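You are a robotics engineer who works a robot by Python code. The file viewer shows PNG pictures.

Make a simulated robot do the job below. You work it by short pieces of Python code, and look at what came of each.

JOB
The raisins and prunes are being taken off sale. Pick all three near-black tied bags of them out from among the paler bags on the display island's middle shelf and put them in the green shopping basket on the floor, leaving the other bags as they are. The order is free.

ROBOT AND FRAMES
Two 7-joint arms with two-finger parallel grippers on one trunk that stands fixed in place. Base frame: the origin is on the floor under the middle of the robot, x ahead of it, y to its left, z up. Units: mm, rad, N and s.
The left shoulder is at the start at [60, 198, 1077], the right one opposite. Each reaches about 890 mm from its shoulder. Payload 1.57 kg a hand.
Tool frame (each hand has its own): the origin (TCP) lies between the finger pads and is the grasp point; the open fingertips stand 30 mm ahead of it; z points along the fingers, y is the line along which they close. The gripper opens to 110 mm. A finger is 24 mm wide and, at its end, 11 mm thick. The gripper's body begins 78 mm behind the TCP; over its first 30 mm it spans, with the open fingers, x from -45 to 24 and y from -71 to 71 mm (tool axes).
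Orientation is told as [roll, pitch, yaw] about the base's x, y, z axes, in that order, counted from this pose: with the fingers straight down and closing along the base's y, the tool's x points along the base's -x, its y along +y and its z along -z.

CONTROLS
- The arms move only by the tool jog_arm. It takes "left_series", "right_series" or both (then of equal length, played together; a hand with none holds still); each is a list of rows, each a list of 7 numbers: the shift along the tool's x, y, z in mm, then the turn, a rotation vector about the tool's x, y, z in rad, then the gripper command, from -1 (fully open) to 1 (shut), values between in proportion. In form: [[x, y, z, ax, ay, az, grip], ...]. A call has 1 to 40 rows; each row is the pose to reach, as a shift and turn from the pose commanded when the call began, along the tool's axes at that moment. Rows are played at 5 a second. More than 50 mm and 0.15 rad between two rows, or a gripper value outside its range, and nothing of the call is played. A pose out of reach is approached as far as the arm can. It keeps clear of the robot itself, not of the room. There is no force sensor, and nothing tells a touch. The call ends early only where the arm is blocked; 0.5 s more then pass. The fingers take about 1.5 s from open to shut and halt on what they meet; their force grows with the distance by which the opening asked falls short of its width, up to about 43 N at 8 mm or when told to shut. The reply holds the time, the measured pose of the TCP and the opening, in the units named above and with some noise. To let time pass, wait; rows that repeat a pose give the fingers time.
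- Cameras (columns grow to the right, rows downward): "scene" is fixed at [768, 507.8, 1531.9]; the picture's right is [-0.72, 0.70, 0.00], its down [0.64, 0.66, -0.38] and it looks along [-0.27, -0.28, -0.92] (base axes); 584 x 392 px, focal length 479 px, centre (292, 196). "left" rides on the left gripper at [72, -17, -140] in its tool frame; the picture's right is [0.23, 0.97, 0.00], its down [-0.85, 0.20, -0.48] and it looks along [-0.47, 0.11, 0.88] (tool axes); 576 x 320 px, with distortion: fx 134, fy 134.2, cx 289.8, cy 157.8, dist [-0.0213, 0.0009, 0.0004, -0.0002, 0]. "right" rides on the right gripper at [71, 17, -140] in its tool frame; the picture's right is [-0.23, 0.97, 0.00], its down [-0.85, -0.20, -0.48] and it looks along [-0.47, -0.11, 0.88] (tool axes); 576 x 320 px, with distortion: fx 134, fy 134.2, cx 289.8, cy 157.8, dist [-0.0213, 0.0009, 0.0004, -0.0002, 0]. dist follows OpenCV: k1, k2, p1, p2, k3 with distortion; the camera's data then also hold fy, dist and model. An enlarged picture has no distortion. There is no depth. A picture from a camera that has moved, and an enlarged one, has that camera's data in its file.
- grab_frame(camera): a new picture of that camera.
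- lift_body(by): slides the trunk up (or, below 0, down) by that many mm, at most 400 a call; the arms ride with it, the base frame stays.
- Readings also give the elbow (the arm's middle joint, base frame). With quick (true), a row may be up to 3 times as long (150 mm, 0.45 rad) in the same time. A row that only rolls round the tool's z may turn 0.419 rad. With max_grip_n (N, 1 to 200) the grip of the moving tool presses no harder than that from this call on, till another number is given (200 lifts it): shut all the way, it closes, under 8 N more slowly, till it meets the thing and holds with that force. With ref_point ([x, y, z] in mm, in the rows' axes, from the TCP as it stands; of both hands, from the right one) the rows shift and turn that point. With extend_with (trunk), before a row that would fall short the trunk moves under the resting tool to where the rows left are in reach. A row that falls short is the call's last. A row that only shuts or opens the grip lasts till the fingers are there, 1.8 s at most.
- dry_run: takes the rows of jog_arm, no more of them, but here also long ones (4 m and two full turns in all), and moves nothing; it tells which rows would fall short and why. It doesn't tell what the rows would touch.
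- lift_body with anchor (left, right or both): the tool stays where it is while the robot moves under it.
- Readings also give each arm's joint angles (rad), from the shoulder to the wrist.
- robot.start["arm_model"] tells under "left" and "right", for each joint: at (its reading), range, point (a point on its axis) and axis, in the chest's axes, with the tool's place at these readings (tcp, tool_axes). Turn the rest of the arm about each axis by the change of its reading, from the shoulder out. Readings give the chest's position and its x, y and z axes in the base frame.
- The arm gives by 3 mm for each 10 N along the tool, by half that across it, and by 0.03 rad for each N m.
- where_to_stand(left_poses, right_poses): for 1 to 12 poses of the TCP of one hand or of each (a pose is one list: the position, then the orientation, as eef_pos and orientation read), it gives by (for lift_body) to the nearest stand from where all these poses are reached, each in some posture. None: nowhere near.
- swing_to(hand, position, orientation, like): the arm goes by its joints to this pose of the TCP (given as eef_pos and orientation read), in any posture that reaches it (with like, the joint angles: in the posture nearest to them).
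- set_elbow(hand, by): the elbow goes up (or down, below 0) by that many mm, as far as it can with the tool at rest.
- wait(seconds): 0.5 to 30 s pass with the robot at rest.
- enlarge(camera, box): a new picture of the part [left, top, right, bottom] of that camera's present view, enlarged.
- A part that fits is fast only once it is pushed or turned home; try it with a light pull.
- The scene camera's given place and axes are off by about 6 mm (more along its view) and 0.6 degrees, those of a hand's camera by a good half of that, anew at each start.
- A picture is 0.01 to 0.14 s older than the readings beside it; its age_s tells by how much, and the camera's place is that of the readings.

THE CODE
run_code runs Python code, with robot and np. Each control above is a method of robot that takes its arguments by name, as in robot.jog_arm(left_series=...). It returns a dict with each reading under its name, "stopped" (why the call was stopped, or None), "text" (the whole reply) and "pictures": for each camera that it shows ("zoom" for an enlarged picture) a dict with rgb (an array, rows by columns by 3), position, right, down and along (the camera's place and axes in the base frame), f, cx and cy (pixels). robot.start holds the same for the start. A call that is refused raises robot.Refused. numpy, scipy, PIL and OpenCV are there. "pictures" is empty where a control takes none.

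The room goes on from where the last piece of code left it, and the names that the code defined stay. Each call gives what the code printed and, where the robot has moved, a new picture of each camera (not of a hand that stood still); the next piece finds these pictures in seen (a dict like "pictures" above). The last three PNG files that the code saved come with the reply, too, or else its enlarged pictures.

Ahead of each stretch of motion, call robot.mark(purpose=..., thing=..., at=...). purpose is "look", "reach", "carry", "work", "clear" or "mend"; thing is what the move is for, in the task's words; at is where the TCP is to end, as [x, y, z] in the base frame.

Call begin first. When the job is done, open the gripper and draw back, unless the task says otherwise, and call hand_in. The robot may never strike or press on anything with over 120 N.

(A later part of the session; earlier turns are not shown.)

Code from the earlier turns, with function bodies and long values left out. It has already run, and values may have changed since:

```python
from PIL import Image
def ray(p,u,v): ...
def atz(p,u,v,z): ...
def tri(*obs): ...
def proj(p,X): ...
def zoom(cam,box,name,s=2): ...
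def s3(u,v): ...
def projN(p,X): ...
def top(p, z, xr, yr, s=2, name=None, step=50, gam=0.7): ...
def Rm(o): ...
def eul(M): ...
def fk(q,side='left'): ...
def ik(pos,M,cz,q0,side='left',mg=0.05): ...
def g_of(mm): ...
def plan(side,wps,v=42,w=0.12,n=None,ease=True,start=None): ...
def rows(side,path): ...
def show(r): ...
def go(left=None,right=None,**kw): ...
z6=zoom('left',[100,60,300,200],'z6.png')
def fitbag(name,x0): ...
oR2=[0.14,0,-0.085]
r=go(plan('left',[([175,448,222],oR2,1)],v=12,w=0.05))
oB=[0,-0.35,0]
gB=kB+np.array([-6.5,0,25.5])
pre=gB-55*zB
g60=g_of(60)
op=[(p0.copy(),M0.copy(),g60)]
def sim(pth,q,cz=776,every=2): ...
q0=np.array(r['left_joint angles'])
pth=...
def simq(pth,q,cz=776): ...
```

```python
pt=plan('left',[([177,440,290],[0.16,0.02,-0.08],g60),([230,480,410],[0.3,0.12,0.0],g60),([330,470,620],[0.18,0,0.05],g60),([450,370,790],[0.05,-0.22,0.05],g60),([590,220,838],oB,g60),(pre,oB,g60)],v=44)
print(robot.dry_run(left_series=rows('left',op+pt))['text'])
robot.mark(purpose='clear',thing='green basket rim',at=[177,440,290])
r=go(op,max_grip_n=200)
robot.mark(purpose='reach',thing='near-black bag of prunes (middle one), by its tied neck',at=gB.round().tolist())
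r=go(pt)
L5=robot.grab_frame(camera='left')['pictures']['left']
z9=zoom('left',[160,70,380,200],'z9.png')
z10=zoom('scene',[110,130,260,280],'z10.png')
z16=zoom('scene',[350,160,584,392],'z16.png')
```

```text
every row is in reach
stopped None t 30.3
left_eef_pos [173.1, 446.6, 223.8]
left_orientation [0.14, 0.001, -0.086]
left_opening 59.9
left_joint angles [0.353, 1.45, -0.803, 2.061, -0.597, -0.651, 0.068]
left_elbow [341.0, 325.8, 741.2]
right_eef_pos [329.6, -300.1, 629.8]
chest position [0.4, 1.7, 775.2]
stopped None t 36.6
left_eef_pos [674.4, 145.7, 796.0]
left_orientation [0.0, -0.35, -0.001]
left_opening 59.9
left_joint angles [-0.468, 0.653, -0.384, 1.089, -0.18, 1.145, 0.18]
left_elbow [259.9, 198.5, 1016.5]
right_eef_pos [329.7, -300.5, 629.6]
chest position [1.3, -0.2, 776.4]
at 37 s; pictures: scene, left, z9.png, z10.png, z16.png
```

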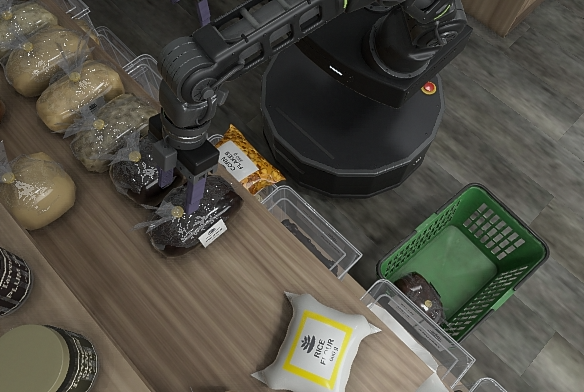

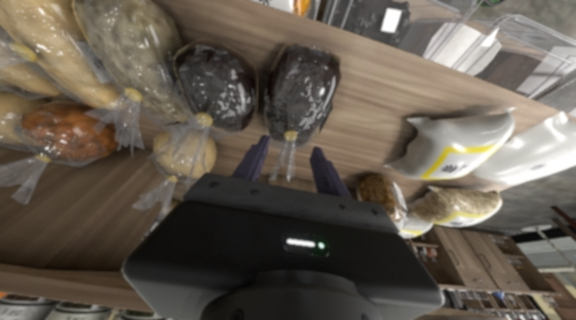

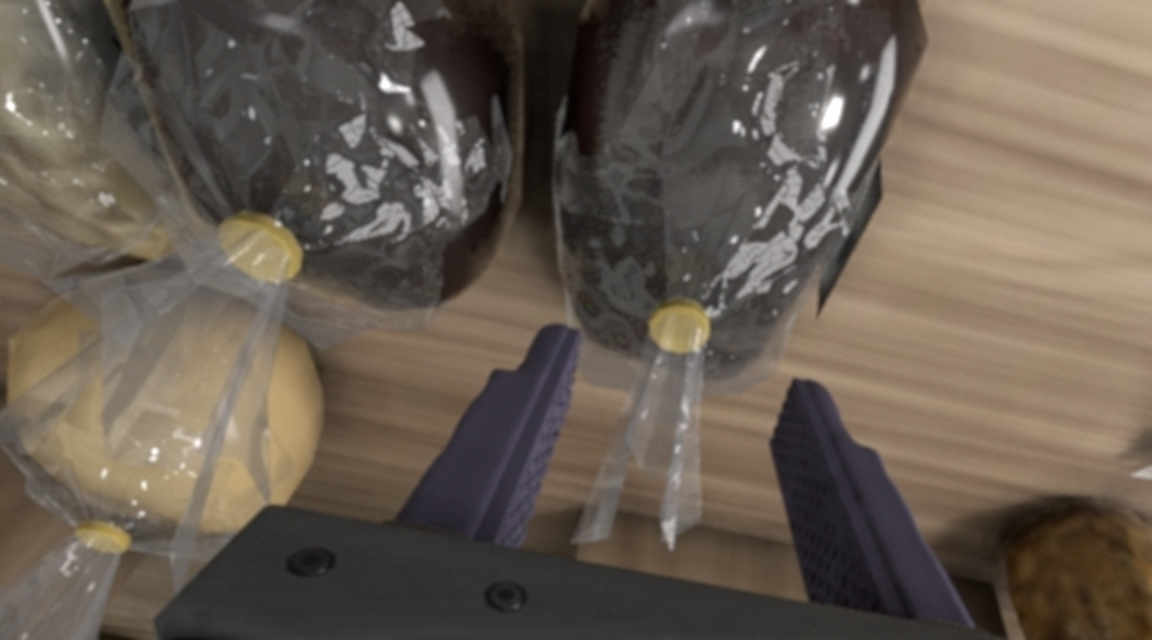

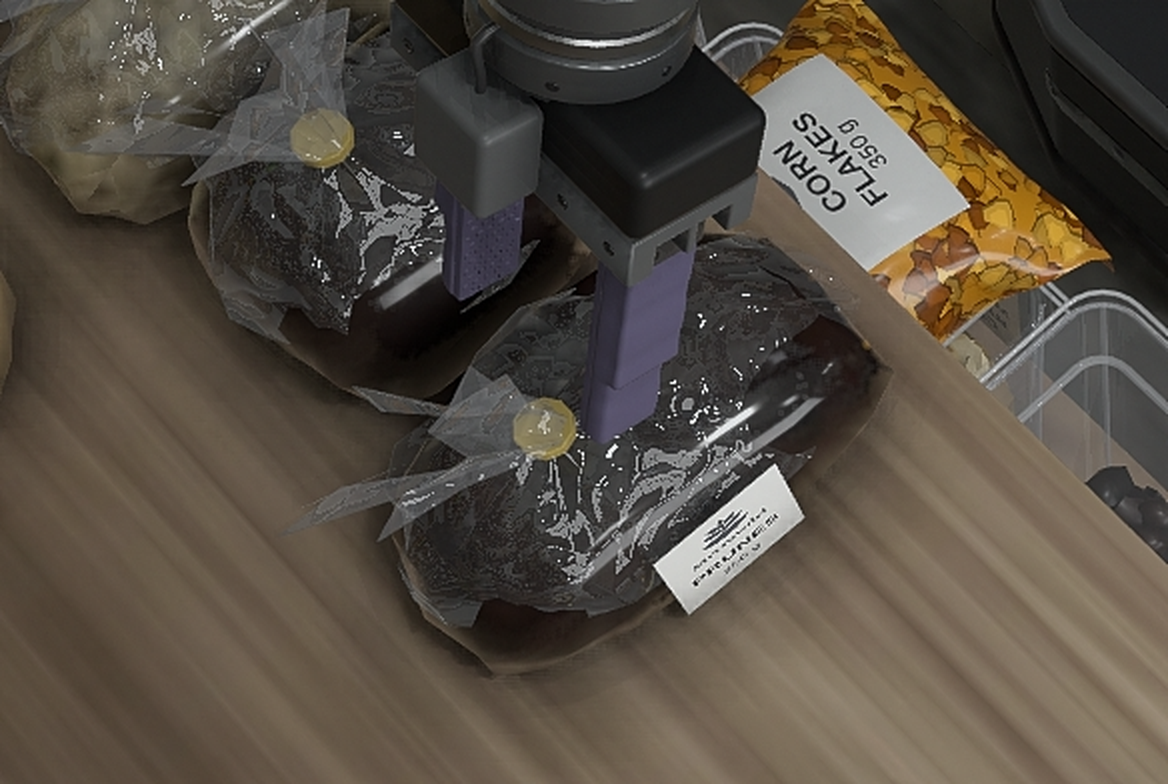

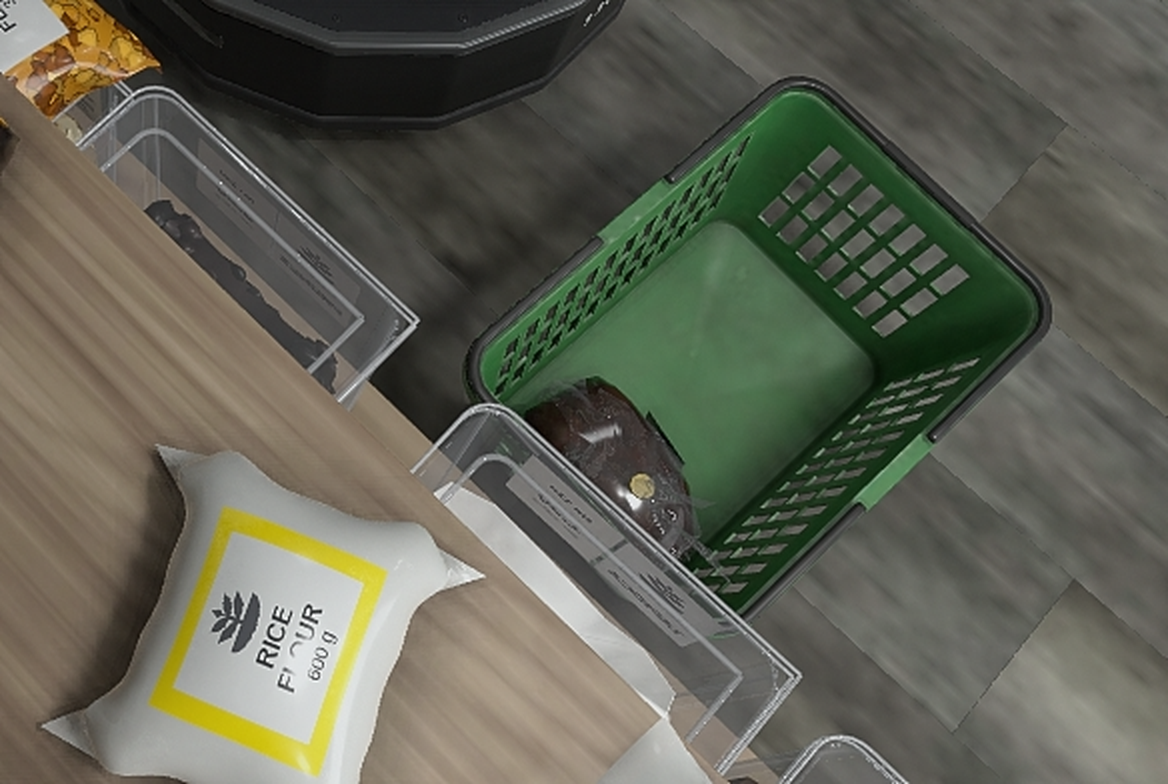

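```python
p=np.array(r['left_eef_pos']);M=Rm(r['left_orientation'])
print(z9['f'],z10['f'])
for nm,z in (('z9',z9),('z10',z10)):
    print(nm,[(t,proj(z,p+M@np.array(t)).round().tolist()) for t in ([12,30,30],[-12,30,30],[12,41,30],[-12,41,30],[12,-30,30],[-12,-30,30])])
k=z9['f']/770;ks=z10['f']/1505
print('B',tri((z9,679-5*k,326-20*k),(z10,544+13*ks,428+3*ks)),tri((z9,679,326),(z10,544,428)))
print('A',tri((z9,260-5*k,247-20*k),(z10,322+13*ks,138+3*ks)),tri((z9,260,247),(z10,322,138)),tri((z9,260,247),(z6,415,161)))
print('tuftB',tri((z9,672,548),(z10,280,535)),tri((z9,575,543),(z10,355,388)),tri((z9,700,525),(z10,378,541)))
print('tuftA',tri((z9,178,590),(z10,65,153)),tri((z9,270,505),(z10,183,185)))
```

```text
642.8 2505.0
z9 [([12, 30, 30], [785.0, 358.0]), ([-12, 30, 30], [760.0, 430.0]), ([12, 41, 30], [821.0, 366.0]), ([-12, 41, 30], [795.0, 438.0]), ([12, -30, 30], [576.0, 312.0]), ([-12, -30, 30], [563.0, 389.0])]
z10 [([12, 30, 30], [647.0, 389.0]), ([-12, 30, 30], [588.0, 425.0]), ([12, 41, 30], [668.0, 411.0]), ([-12, 41, 30], [610.0, 448.0]), ([12, -30, 30], [532.0, 270.0]), ([-12, -30, 30], [473.0, 303.0])]
B (array([699.2, 147.1, 717.3]), [1.7, 1.7]) (array([702.5, 146.9, 725. ]), [1.5, 1.5])
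A (array([687.1,  18.3, 741.7]), [1.0, 1.0]) (array([692. ,  16.3, 744.2]), [1.9, 1.9]) (array([692.8,  17.3, 741.8]), [0.4, 0.4])
tuftB (array([783.9, 152.7, 773.3]), [15.4, 15.4]) (array([742.7, 126.3, 794.7]), [1.7, 1.7]) (array([765.5, 166. , 767.7]), [8.3, 8.3])
tuftA (array([761.4,  13.6, 823.4]), [2.0, 2.0]) (array([740.3,  34.9, 802. ]), [1.9, 1.9])
at 37 s; pictures: none, as the robot has not moved
```

```python
gB=np.array([695,146.5,742.])
pth=plan('left',[(gB,oB,g_of(50))],v=22,n=4)
pth+=[(pth[-1][0],pth[-1][1],1.0)]
r=go(pth)
gB_meas=np.array(r['left_eef_pos'])
z9=zoom('left',[220,100,360,200],'z9.png')
if 15<r['left_opening']<30:
    robot.mark(purpose='carry',thing='near-black bag of prunes (middle one) into the green basket',at=[150,600,130])
    r=go(plan('left',[([688,150,792],oB,1)],v=16,n=5))
    LB=robot.grab_frame(camera='left')['pictures']['left']
    z9b=zoom('left',[220,100,360,200],'z9b.png')
    z10=zoom('scene',[110,130,260,280],'z10.png')
```

```text
stopped None t 38.4
left_eef_pos [694.5, 143.6, 748.5]
left_orientation [-0.017, -0.357, 0.009]
left_opening 24.1
left_joint angles [-0.414, 0.724, -0.365, 1.103, -0.152, 1.04, 0.169]
left_elbow [274.4, 193.9, 1000.7]
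right_eef_pos [331.7, -300.6, 629.2]
chest position [0.2, 0.2, 776.9]
stopped None t 39.9
left_eef_pos [685.8, 149.1, 792.1]
left_orientation [-0.003, -0.35, 0.002]
left_opening 23.7
left_joint angles [-0.433, 0.695, -0.368, 1.019, -0.168, 1.164, 0.161]
left_elbow [270.7, 194.3, 1007.5]
right_eef_pos [331.8, -300.5, 629.5]
chest position [0.8, -0.2, 777.4]
at 40 s; pictures: scene, left, z9.png, z9b.png, z10.png
```

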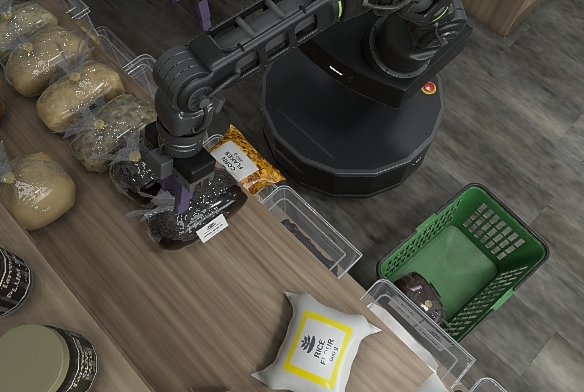

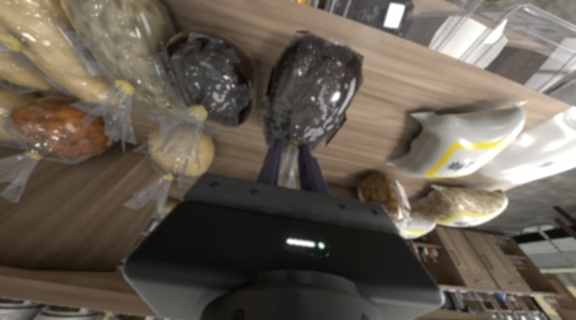

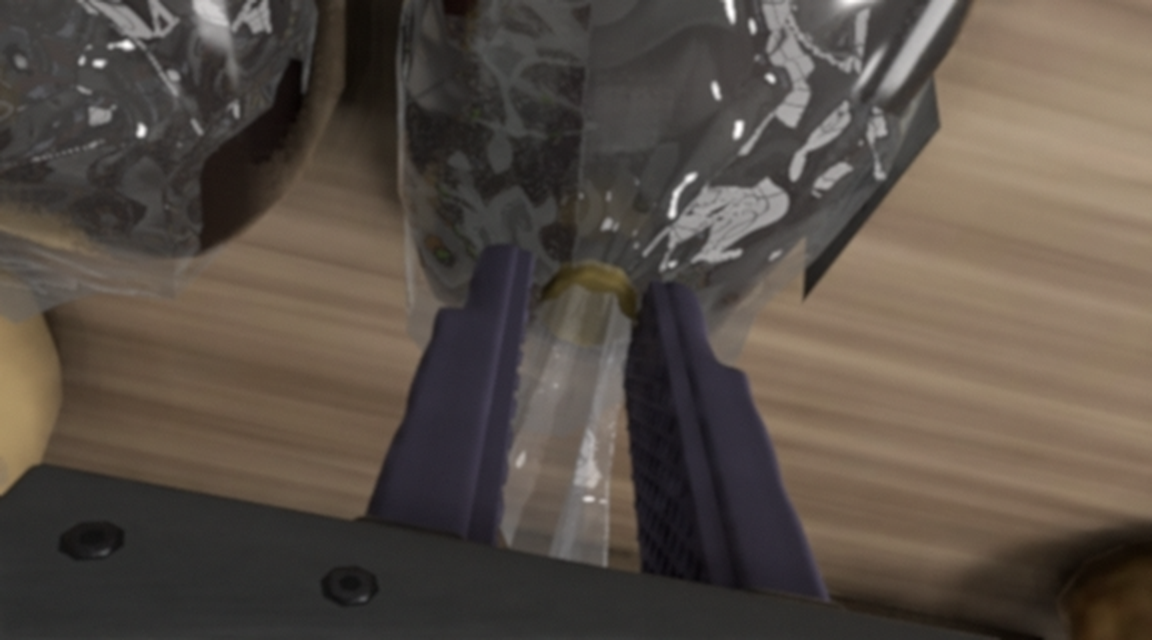

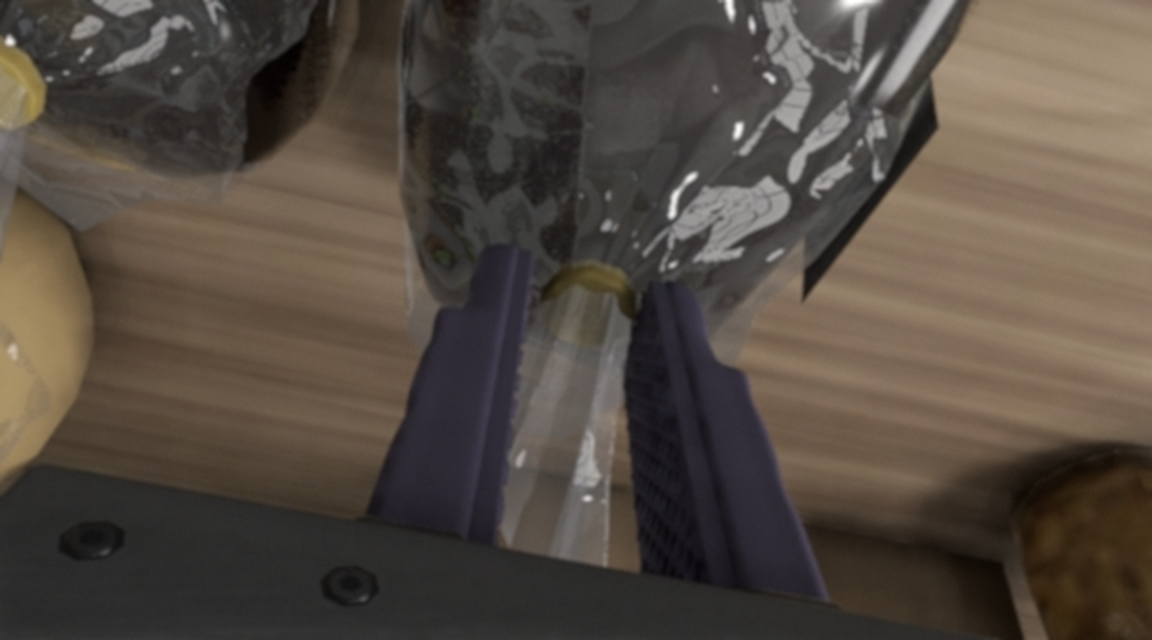

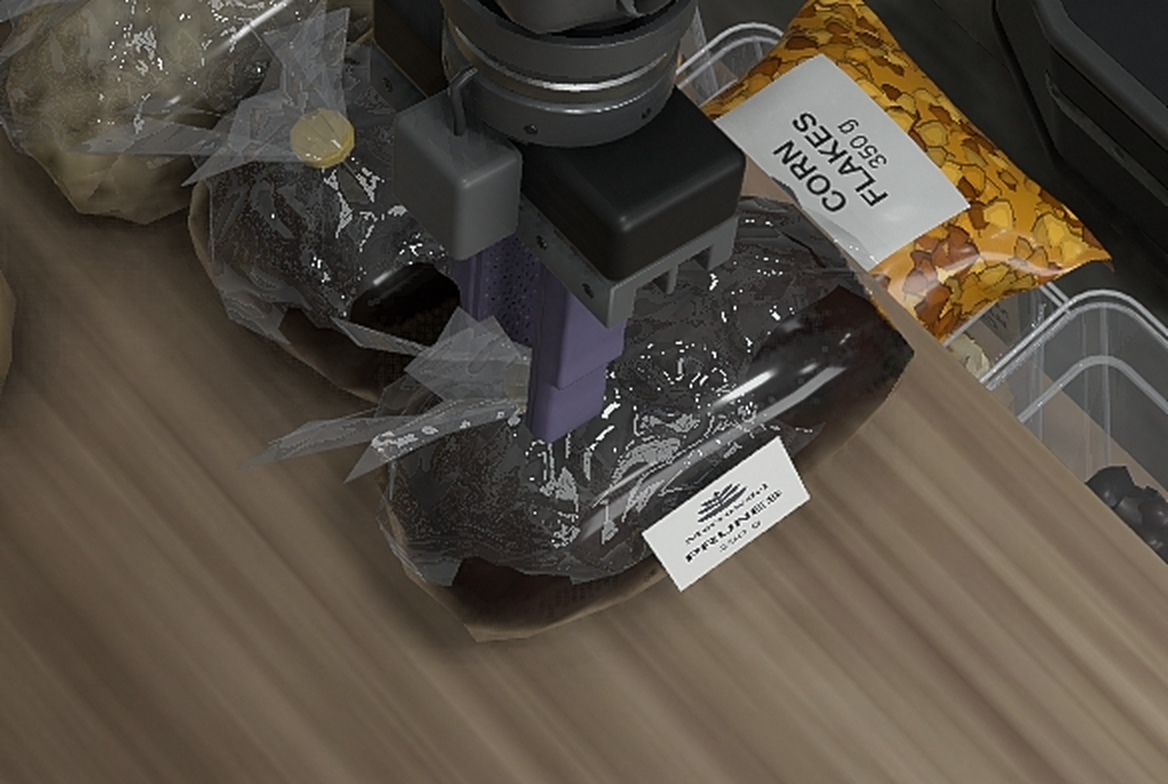

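```python
z18=zoom('left',[230,15,400,165],'z18.png')
top(z10,706,(540,820),(40,280),3,'t8.png',step=25)
a=top(z16,45,(-40,400),(440,760),2.5,'t9.png',step=25)
```

```text
at 40 s; pictures: z18.png, t8.png, t9.png
```

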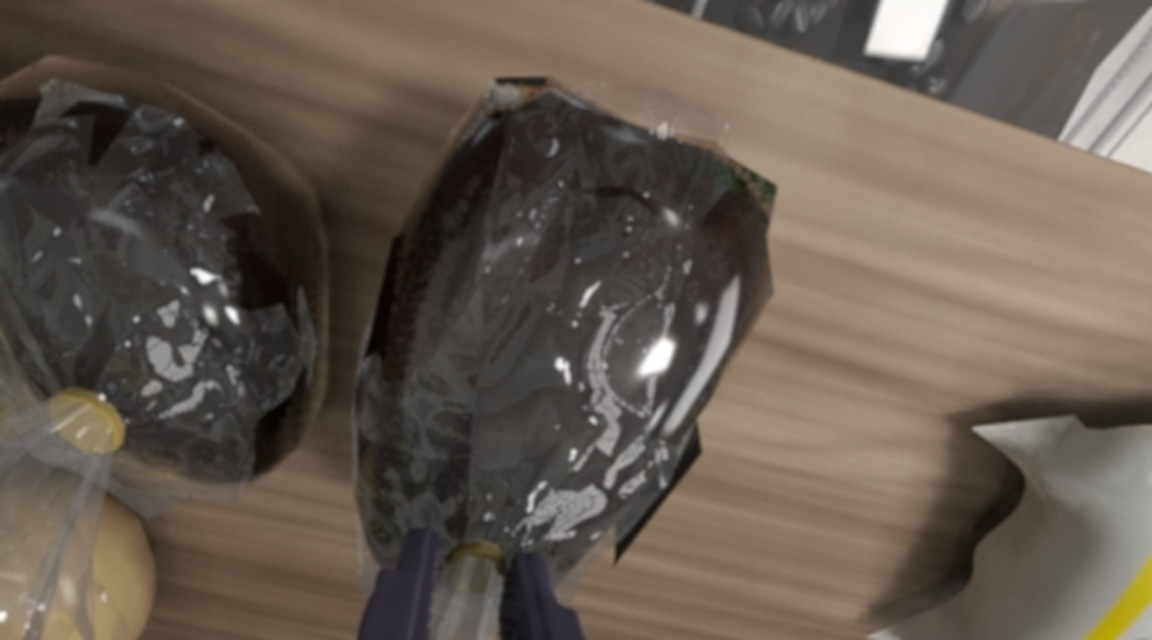

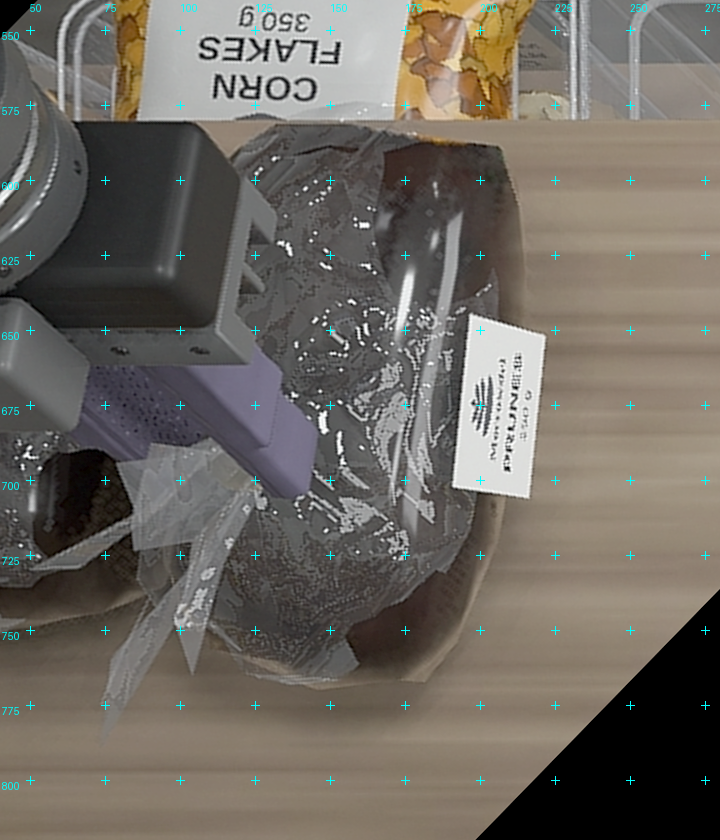

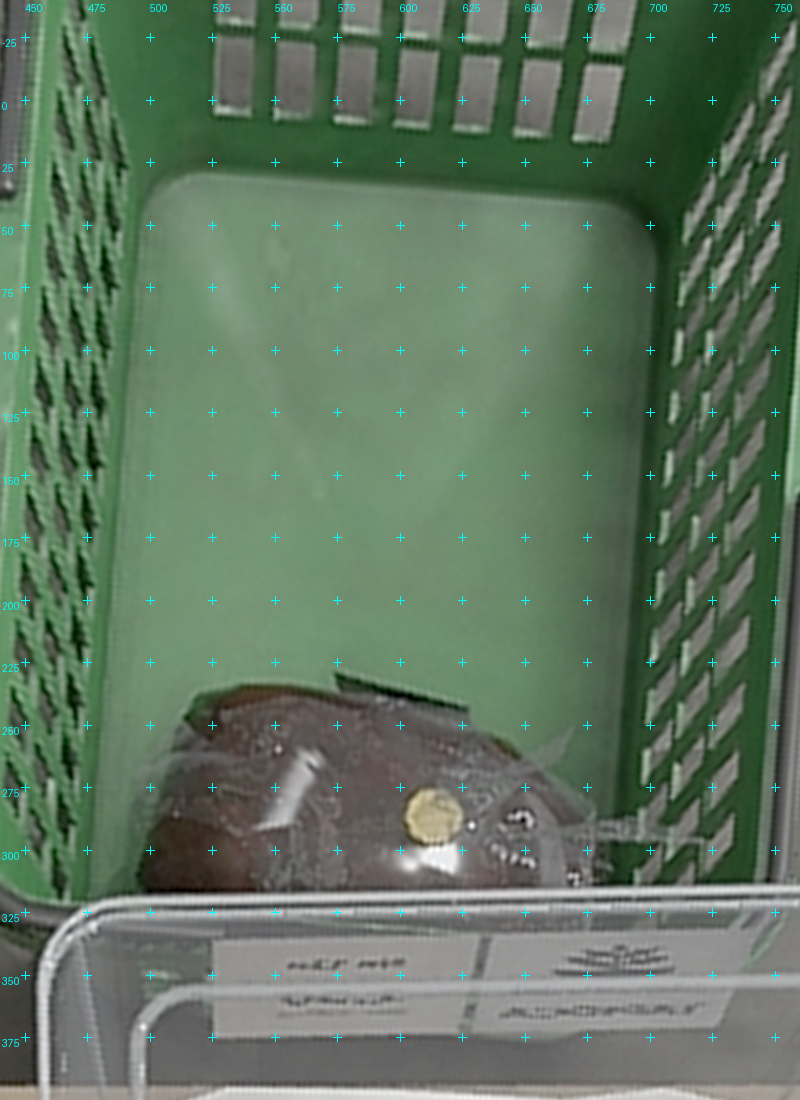

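```python
from scipy.optimize import differential_evolution
cb=np.array([180,593,0.]);yb=-0.075;ub=np.array([np.cos(yb),np.sin(yb),0]);vb=np.array([-np.sin(yb),np.cos(yb),0])
th=np.linspace(0,2*np.pi,72,endpoint=False)
def se(c,a,b,yaw,e=3.4):
    x=a*np.sign(np.cos(th))*np.abs(np.cos(th))**(2/e);y=b*np.sign(np.sin(th))*np.abs(np.sin(th))**(2/e)
    return np.c_[c[0]+x*np.cos(yaw)-y*np.sin(yaw),c[1]+x*np.sin(yaw)+y*np.cos(yaw)]
def inb(P,z):
    a=172+(z-8)*0.135;b=106+(z-8)*0.13;rr=25+(z-8)*0.04
    q=np.abs(P)-[a-rr,b-rr]
    return -(np.linalg.norm(np.maximum(q,0),axis=1)+np.minimum(q.max(1),0)-rr).max()
N=np.c_[np.cos(th),np.sin(th)]
def gap(P,Q): return ((Q@N.T).min(0)-(P@N.T).max(0)).max()
Cc=se([114,2],92,54,np.pi/2-0.13)
def loc(t,yaw,pts):
    pts=np.array(pts,float);return t+pts@np.array([[np.cos(yaw),np.sin(yaw)],[-np.sin(yaw),np.cos(yaw)]])
def ev(x):
    tB,yB,tA,yA=x[:2],x[2],x[3:5],x[5]
    B=se(loc(tB,yB,[[-17,6]])[0],93,55,yB-0.12);A=se(loc(tA,yA,[[-3,-1]])[0],67,57,yA)
    d=dict(Bw=inb(B,42),Aw=inb(A,45),BC=gap(B,Cc),AC=gap(A,Cc),AB=gap(A,B),
      tB=inb(loc(tB,yB,[[88,-5],[60,-25],[70,15]]),160),tA=inb(loc(tA,yA,[[80,0],[55,20]]),190),
      hB=inb(loc(tB,yB,[[15,65],[15,-65],[-60,65],[-60,-65],[-135,-35],[-135,0]]),228),hA=inb(loc(tA,yA,[[15,65],[15,-65],[-60,65],[-60,-65],[-135,-35],[-135,0]]),228))
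    return d
def obj(x):
    d=ev(x);return -min(d['Bw'],d['Aw'],d['BC'],d['AC'],d['AB'],d['tB']-35,d['tA']-35,d['hB']-8,d['hA']-8)
for seed in range(4):
    s=differential_evolution(obj,[(-150,80),(-80,80),(-0.7,2.3),(-150,80),(-80,80),(-0.7,2.3)],seed=seed,maxiter=150,popsize=20,tol=1e-3)
    print(s.x.round(2),{k:round(float(v)) for k,v in ev(s.x).items()})
```

```text
[-5.849e+01 -5.846e+01  5.000e-02  9.800e-01  5.255e+01 -1.000e-01] {'Bw': 0, 'Aw': 0, 'BC': 38, 'AC': 0, 'AB': 0, 'tB': 45, 'tA': 63, 'hB': 8, 'hA': 11}
[-113.5     3.81    1.87   -3.12   13.53    1.64] {'Bw': 1, 'Aw': 32, 'BC': 110, 'AC': 1, 'AB': 1, 'tB': 36, 'tA': 36, 'hB': 9, 'hA': 14}
[-62.23  50.14   0.23  -7.64 -51.35   0.08] {'Bw': 0, 'Aw': 0, 'BC': 51, 'AC': 0, 'AB': 0, 'tB': 45, 'tA': 84, 'hB': 8, 'hA': 14}
[-113.5     3.81    1.87   -3.19   13.55    1.65] {'Bw': 1, 'Aw': 32, 'BC': 110, 'AC': 1, 'AB': 1, 'tB': 36, 'tA': 36, 'hB': 9, 'hA': 14}
at 40 s; pictures: none, as the robot has not moved
```

```python
oPB=[0,-0.28,1.78+yb]
pB=cb-110*ub+7*vb;pB[2]=130
print(pB)
q0=np.array(r['left_joint angles'])
pt=plan('left',[([620,200,828],[0,-0.35,0.1],1),([440,410,780],[0,-0.32,0.7],1),([230,570,600],[0,-0.28,1.35],1),([pB[0]+3,pB[1]-8,370],oPB,1)],v=42)
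print(len(pt));q=sim(pt,q0,777)
pt2=plan('left',[(pB,oPB,1)],start=(pt[-1][0],pt[-1][1]));sim(pt2,q,777)
print(robot.dry_run(left_series=rows('left',pt+pt2))['text'])
```

```text
[ 70.83373796 608.22258953 130.        ]
26
[676. 158. 800.] [-0.45  0.65 -0.38  1.08 -0.18  1.15  0.17] 0.0 [ 259.  201. 1017.]
[624. 197. 828.] [-0.52  0.43 -0.43  1.31 -0.26  1.14  0.25] 0.0 [ 206.  229. 1050.]
[568. 255. 823.] [-0.56  0.21 -0.49  1.56 -0.38  1.1   0.39] 0.0 [ 152.  266. 1067.]
[518. 319. 810.] [-0.54  0.04 -0.54  1.73 -0.51  1.09  0.54] 0.0 [ 109.  298. 1068.]
[468. 381. 791.] [-0.49 -0.1  -0.58  1.86 -0.62  1.09  0.67] 0.0 [  70.  322. 1062.]
[413. 436. 767.] [-0.4  -0.23 -0.61  1.98 -0.72  1.08  0.79] 0.0 [  30.  337. 1054.]
[359. 485. 729.] [-0.29 -0.31 -0.68  2.08 -0.8   1.01  0.87] 0.0 [   3.  341. 1047.]
[308. 527. 682.] [-0.19 -0.32 -0.8   2.15 -0.85  0.89  0.92] 0.0 [  -6.  339. 1046.]
[256. 560. 629.] [-0.12 -0.26 -0.96  2.21 -0.88  0.7   0.96] 0.0 [   5.  337. 1050.]
[203. 578. 569.] [-0.08 -0.07 -1.19  2.26 -0.76  0.41  0.91] 0.0 [  55.  337. 1055.]
[155. 590. 504.] [ 0.59  0.2  -0.74  2.27 -0.25  0.12  0.49] 0.0 [ 119.  365. 1033.]
[111. 598. 436.] [ 1.06  0.39 -0.39  2.21 -0.24 -0.05  0.5 ] 0.0 [121. 420. 987.]
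[ 80. 600. 381.] [ 1.23  0.56 -0.3   2.14 -0.26 -0.17  0.54] 0.0 [117. 457. 941.]
[ 74. 600. 370.] [ 1.25  0.6  -0.29  2.12 -0.27 -0.19  0.55] 0.0 [115. 463. 931.]
[ 74. 601. 354.] [ 1.26  0.65 -0.29  2.09 -0.26 -0.21  0.55] 0.0 [118. 471. 917.]
[ 73. 603. 284.] [ 1.28  0.89 -0.27  1.93 -0.23 -0.28  0.57] 0.0 [126. 494. 849.]
[ 72. 606. 204.] [ 1.31  1.14 -0.25  1.69 -0.21 -0.3   0.58] 0.0 [128. 502. 769.]
[ 71. 608. 142.] [ 1.34  1.35 -0.24  1.46 -0.19 -0.27  0.59] 0.0 [123. 495. 706.]
[ 71. 608. 130.] [ 1.35  1.39 -0.24  1.41 -0.19 -0.26  0.59] 0.0 [121. 492. 694.]
every row is in reach
at 40 s; pictures: scene
```

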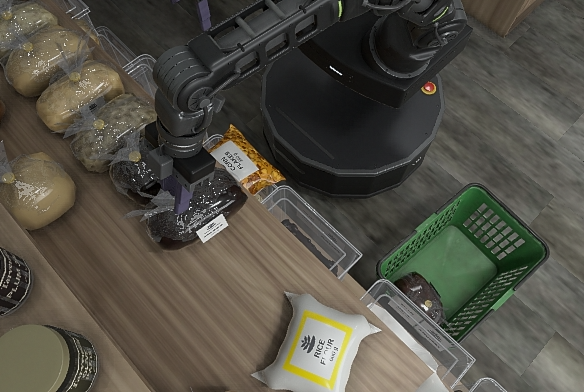

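```python
res=[]
for w2 in ([440,430,780],[450,480,780]):
 for w3 in ([230,570,600],[250,630,600],[280,610,560],[200,660,620]):
  for ro in (0,-0.1,0.1):
    pt=plan('left',[([620,205,828],[0,-0.35,0.1],1),(w2,[ro/2,-0.32,0.7],1),(w3,[ro,-0.28,1.35],1),([pB[0]+3,pB[1]-6,370],oPB,1)],v=42)
    Q=simq(pt,q0,777);res.append((np.abs(np.diff(Q,axis=0)).max().round(2),np.abs(np.diff(Q,2,axis=0)).max().round(2),w2,w3,ro,len(pt),Q[-1].round(2)))
for x in sorted(res,key=lambda x:x[0])[:10]: print(x)
```

```text
(np.float64(0.2), np.float64(0.06), [440, 430, 780], [280, 610, 560], 0, 26, array([ 1.31,  0.59, -0.23,  2.11, -0.13, -0.18,  0.39]))
(np.float64(0.2), np.float64(0.07), [440, 430, 780], [280, 610, 560], 0.1, 26, array([ 1.22,  0.61, -0.33,  2.11, -0.35, -0.19,  0.65]))
(np.float64(0.2), np.float64(0.05), [450, 480, 780], [280, 610, 560], 0, 27, array([ 1.31,  0.59, -0.23,  2.11, -0.13, -0.18,  0.39]))
(np.float64(0.2), np.float64(0.07), [450, 480, 780], [280, 610, 560], 0.1, 27, array([ 1.22,  0.61, -0.32,  2.11, -0.34, -0.19,  0.63]))
(np.float64(0.22), np.float64(0.07), [440, 430, 780], [250, 630, 600], 0.1, 27, array([ 1.29,  0.59, -0.25,  2.11, -0.17, -0.18,  0.44]))
(np.float64(0.22), np.float64(0.07), [450, 480, 780], [250, 630, 600], 0.1, 27, array([ 1.29,  0.6 , -0.25,  2.11, -0.18, -0.18,  0.44]))
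(np.float64(0.23), np.float64(0.09), [440, 430, 780], [200, 660, 620], 0.1, 28, array([ 1.41,  0.58, -0.12,  2.12,  0.14, -0.18,  0.08]))
(np.float64(0.23), np.float64(0.06), [450, 480, 780], [280, 610, 560], -0.1, 27, array([ 1.44,  0.58, -0.08,  2.12,  0.22, -0.18, -0.01]))
(np.float64(0.23), np.float64(0.08), [450, 480, 780], [200, 660, 620], 0.1, 28, array([ 1.4 ,  0.58, -0.13,  2.12,  0.11, -0.18,  0.11]))
(np.float64(0.24), np.float64(0.07), [440, 430, 780], [250, 630, 600], 0, 27, array([ 1.4 ,  0.58, -0.13,  2.11,  0.1 , -0.18,  0.13]))
at 40 s; pictures: none, as the robot has not moved
```

```python
robot.mark(purpose='carry',thing='near-black bag of prunes (middle one) into the green basket',at=pB.round().tolist())
pt=plan('left',[([620,205,828],[0,-0.35,0.1],1),([440,430,785],[0,-0.32,0.7],1),([275,610,565],[0,-0.28,1.35],1),([pB[0]+3,pB[1]-6,375],oPB,1)],v=42)
r=go(pt)
L6=robot.grab_frame(camera='left')['pictures']['left']
z12=zoom('left',[110,0,430,190],'z12.png')
z16=zoom('scene',[350,160,584,392],'z16.png')
a=top(L6,10,(-80,400),(420,800),1.6);b=top(L6,232,(-80,400),(420,800),1.6)
I=Image.new('RGB',(a.width*2,a.height));I.paste(a,(0,0));I.paste(b,(a.width,0));I.save('t7.png')
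```

```text
stopped None t 46.2
left_eef_pos [73.0, 603.4, 376.0]
left_orientation [0.001, -0.284, 1.701]
left_opening 24.1
left_joint angles [1.37, 0.56, -0.157, 2.128, 0.065, -0.168, 0.166]
left_elbow [93.1, 460.5, 940.9]
right_eef_pos [329.7, -300.0, 630.3]
chest position [-0.6, 0.5, 776.2]
at 46 s; pictures: scene, left, z12.png, z16.png, t7.png
```

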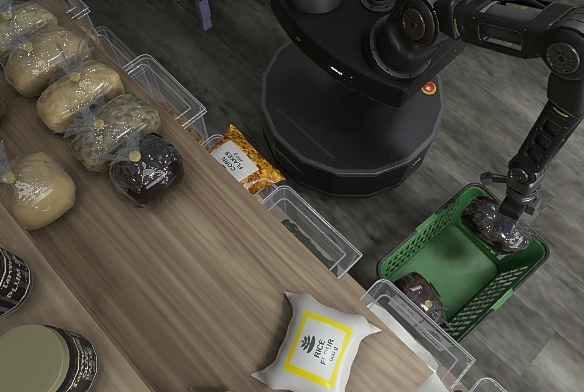

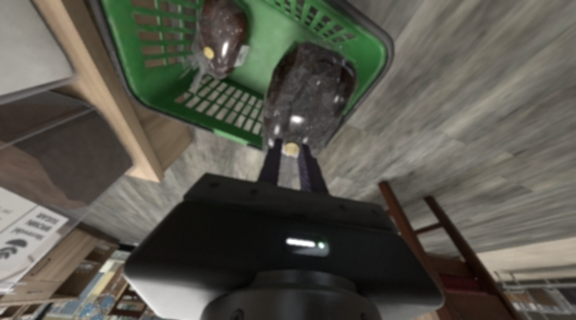

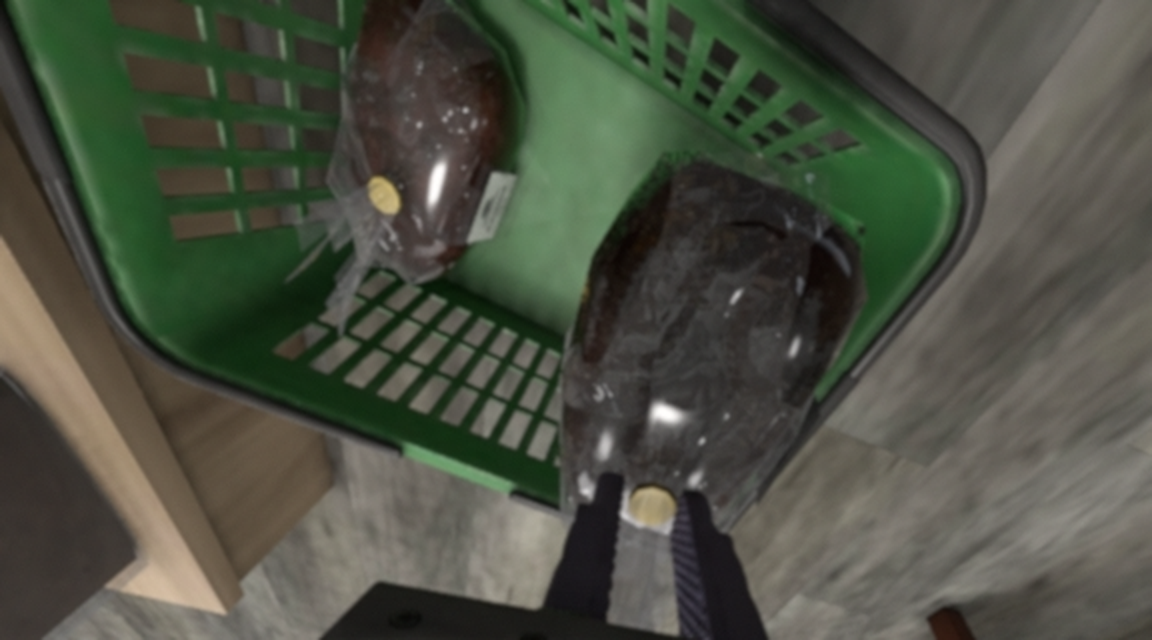

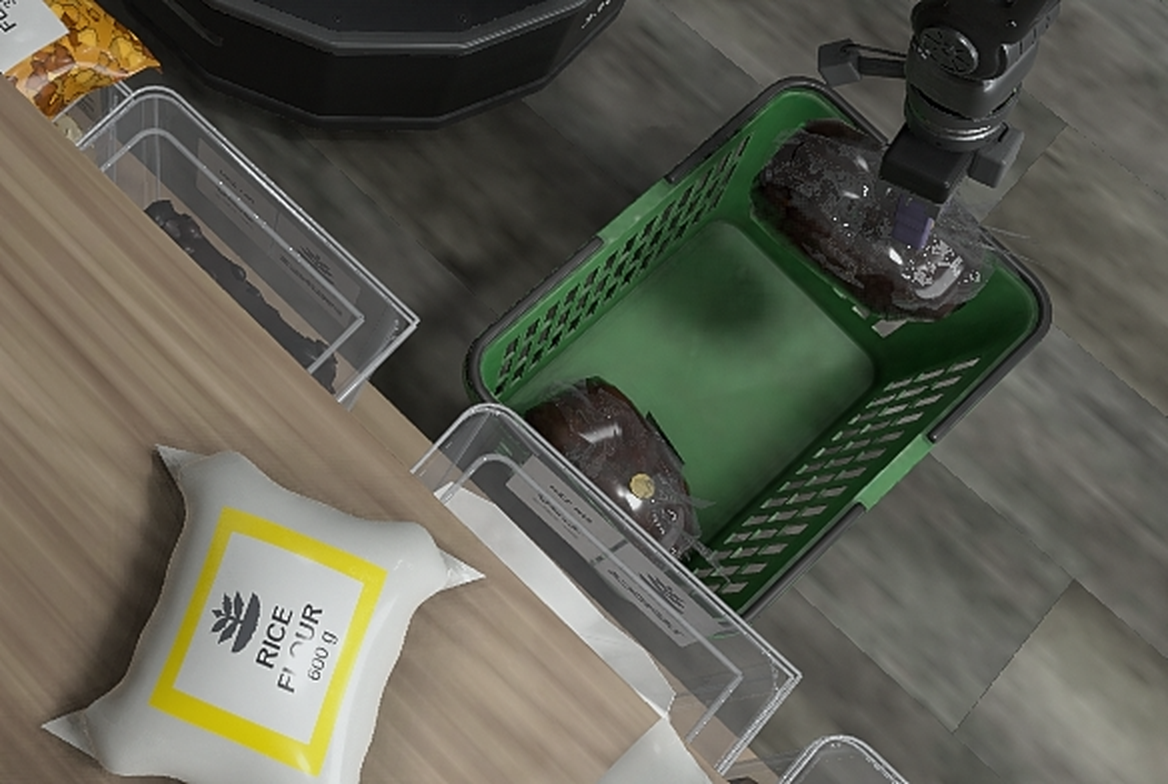

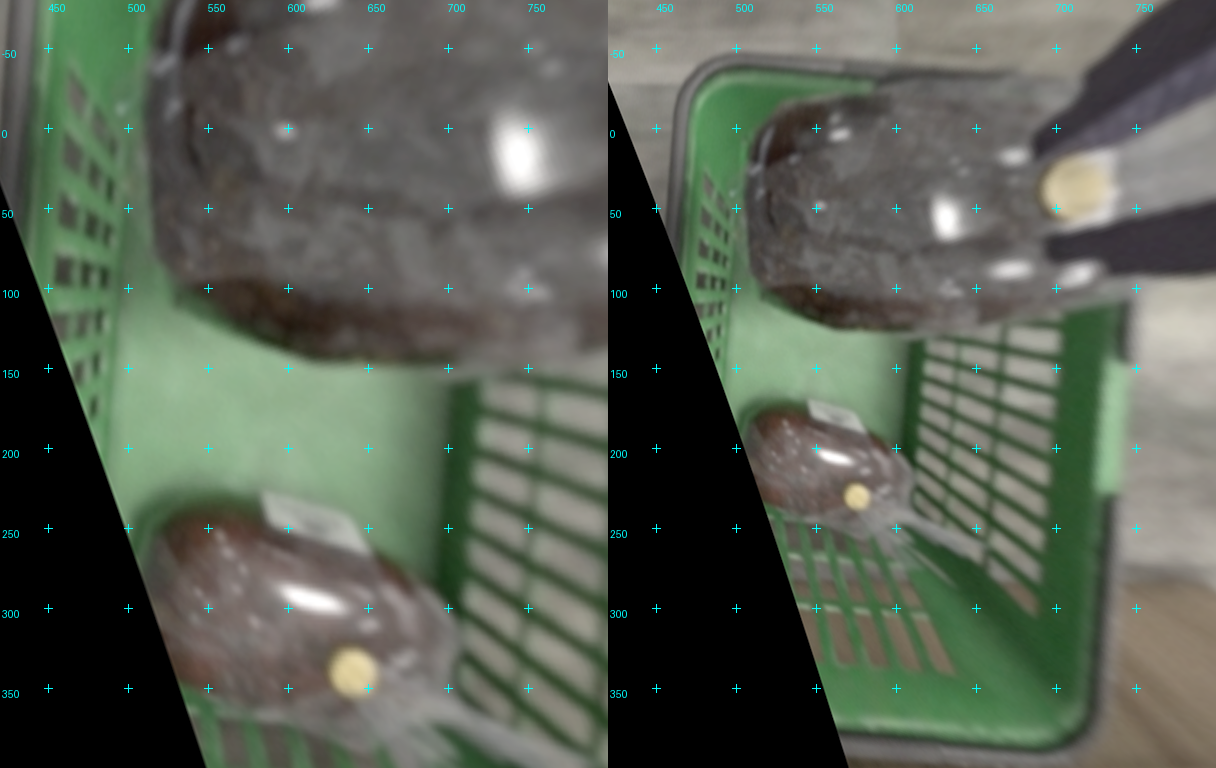

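```python
print('tuft',atz(z16,1030,240,398),atz(z16,1030,240,420))
cb=np.array([175.5,592,0.]);pB=cb-109*ub+6*vb;pB[2]=130;print(pB)
r=go(plan('left',[([pB[0]+5,pB[1]-7,260],oPB,1),([pB[0]+3,pB[1]-4,172],oPB,1)],v=28))
z12=zoom('left',[110,0,430,190],'z12.png')
z16=zoom('scene',[420,160,570,300],'z16.png')
z15=zoom('right',[430,0,576,100],'z15.png')
```

```text
tuft [ 57.284592   672.81803815 398.        ] [ 71.0739376  669.61634767 420.        ]
[ 67.25599707 606.150471   130.        ]
stopped None t 48.6
left_eef_pos [69.0, 601.0, 172.8]
left_orientation [0.002, -0.282, 1.703]
left_opening 24.0
left_joint angles [1.447, 1.222, -0.099, 1.6, 0.051, -0.304, 0.206]
left_elbow [93.3, 506.3, 740.2]
right_eef_pos [329.7, -299.9, 630.4]
chest position [-0.6, 0.6, 776.3]
at 49 s; pictures: scene, left, z12.png, z16.png, z15.png
```

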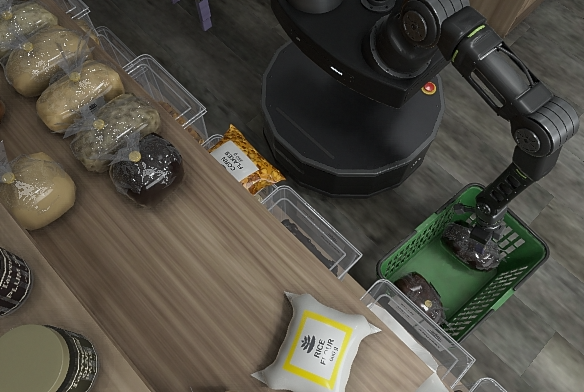

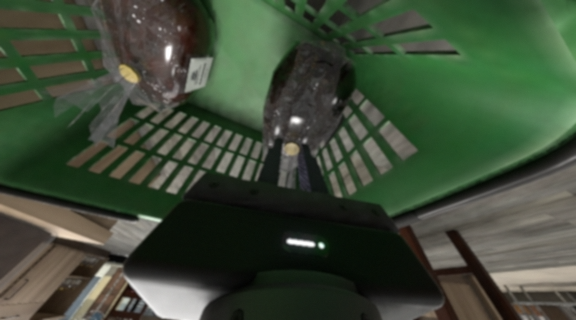

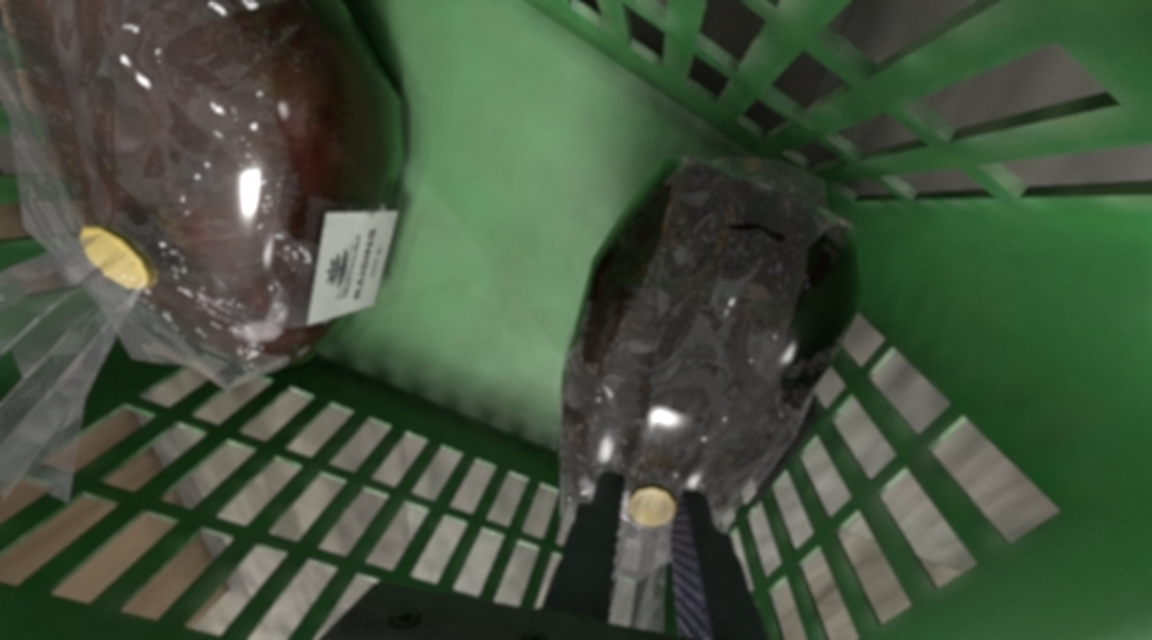

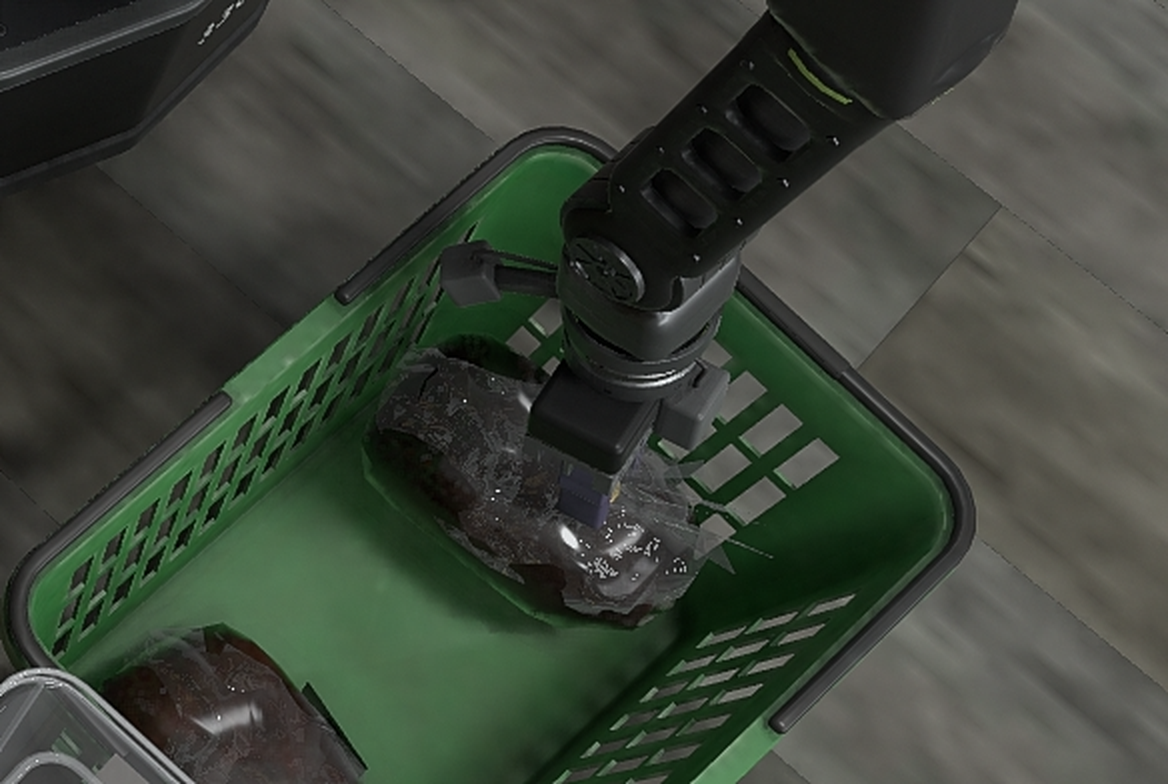

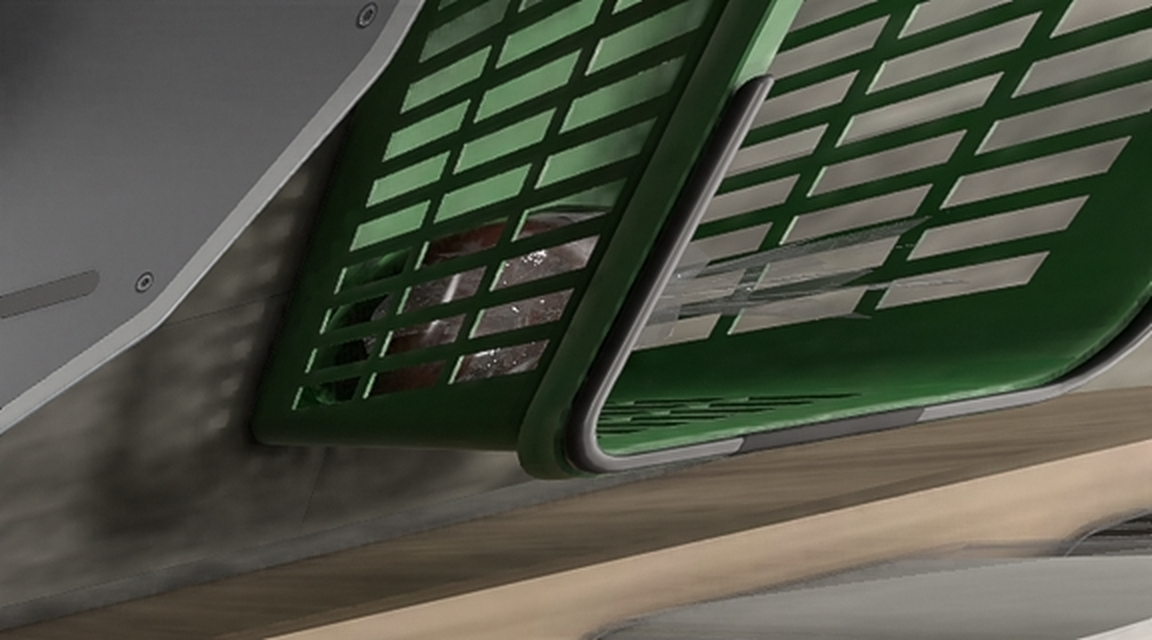

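```python
pB=np.array([68,609,133.])
r=go(plan('left',[(pB,oPB,1)],v=14,n=5))
z12=zoom('left',[110,0,430,190],'z12.png')
z16=zoom('scene',[420,160,570,300],'z16.png')
```

```text
stopped None t 50.0
left_eef_pos [68.1, 608.5, 133.7]
left_orientation [-0.006, -0.283, 1.702]
left_opening 24.0
left_joint angles [1.47, 1.347, -0.087, 1.429, 0.037, -0.26, 0.208]
left_elbow [85.7, 497.7, 704.2]
right_eef_pos [329.7, -299.9, 630.3]
chest position [-0.7, 0.5, 776.3]
at 50 s; pictures: scene, left, z12.png, z16.png
```

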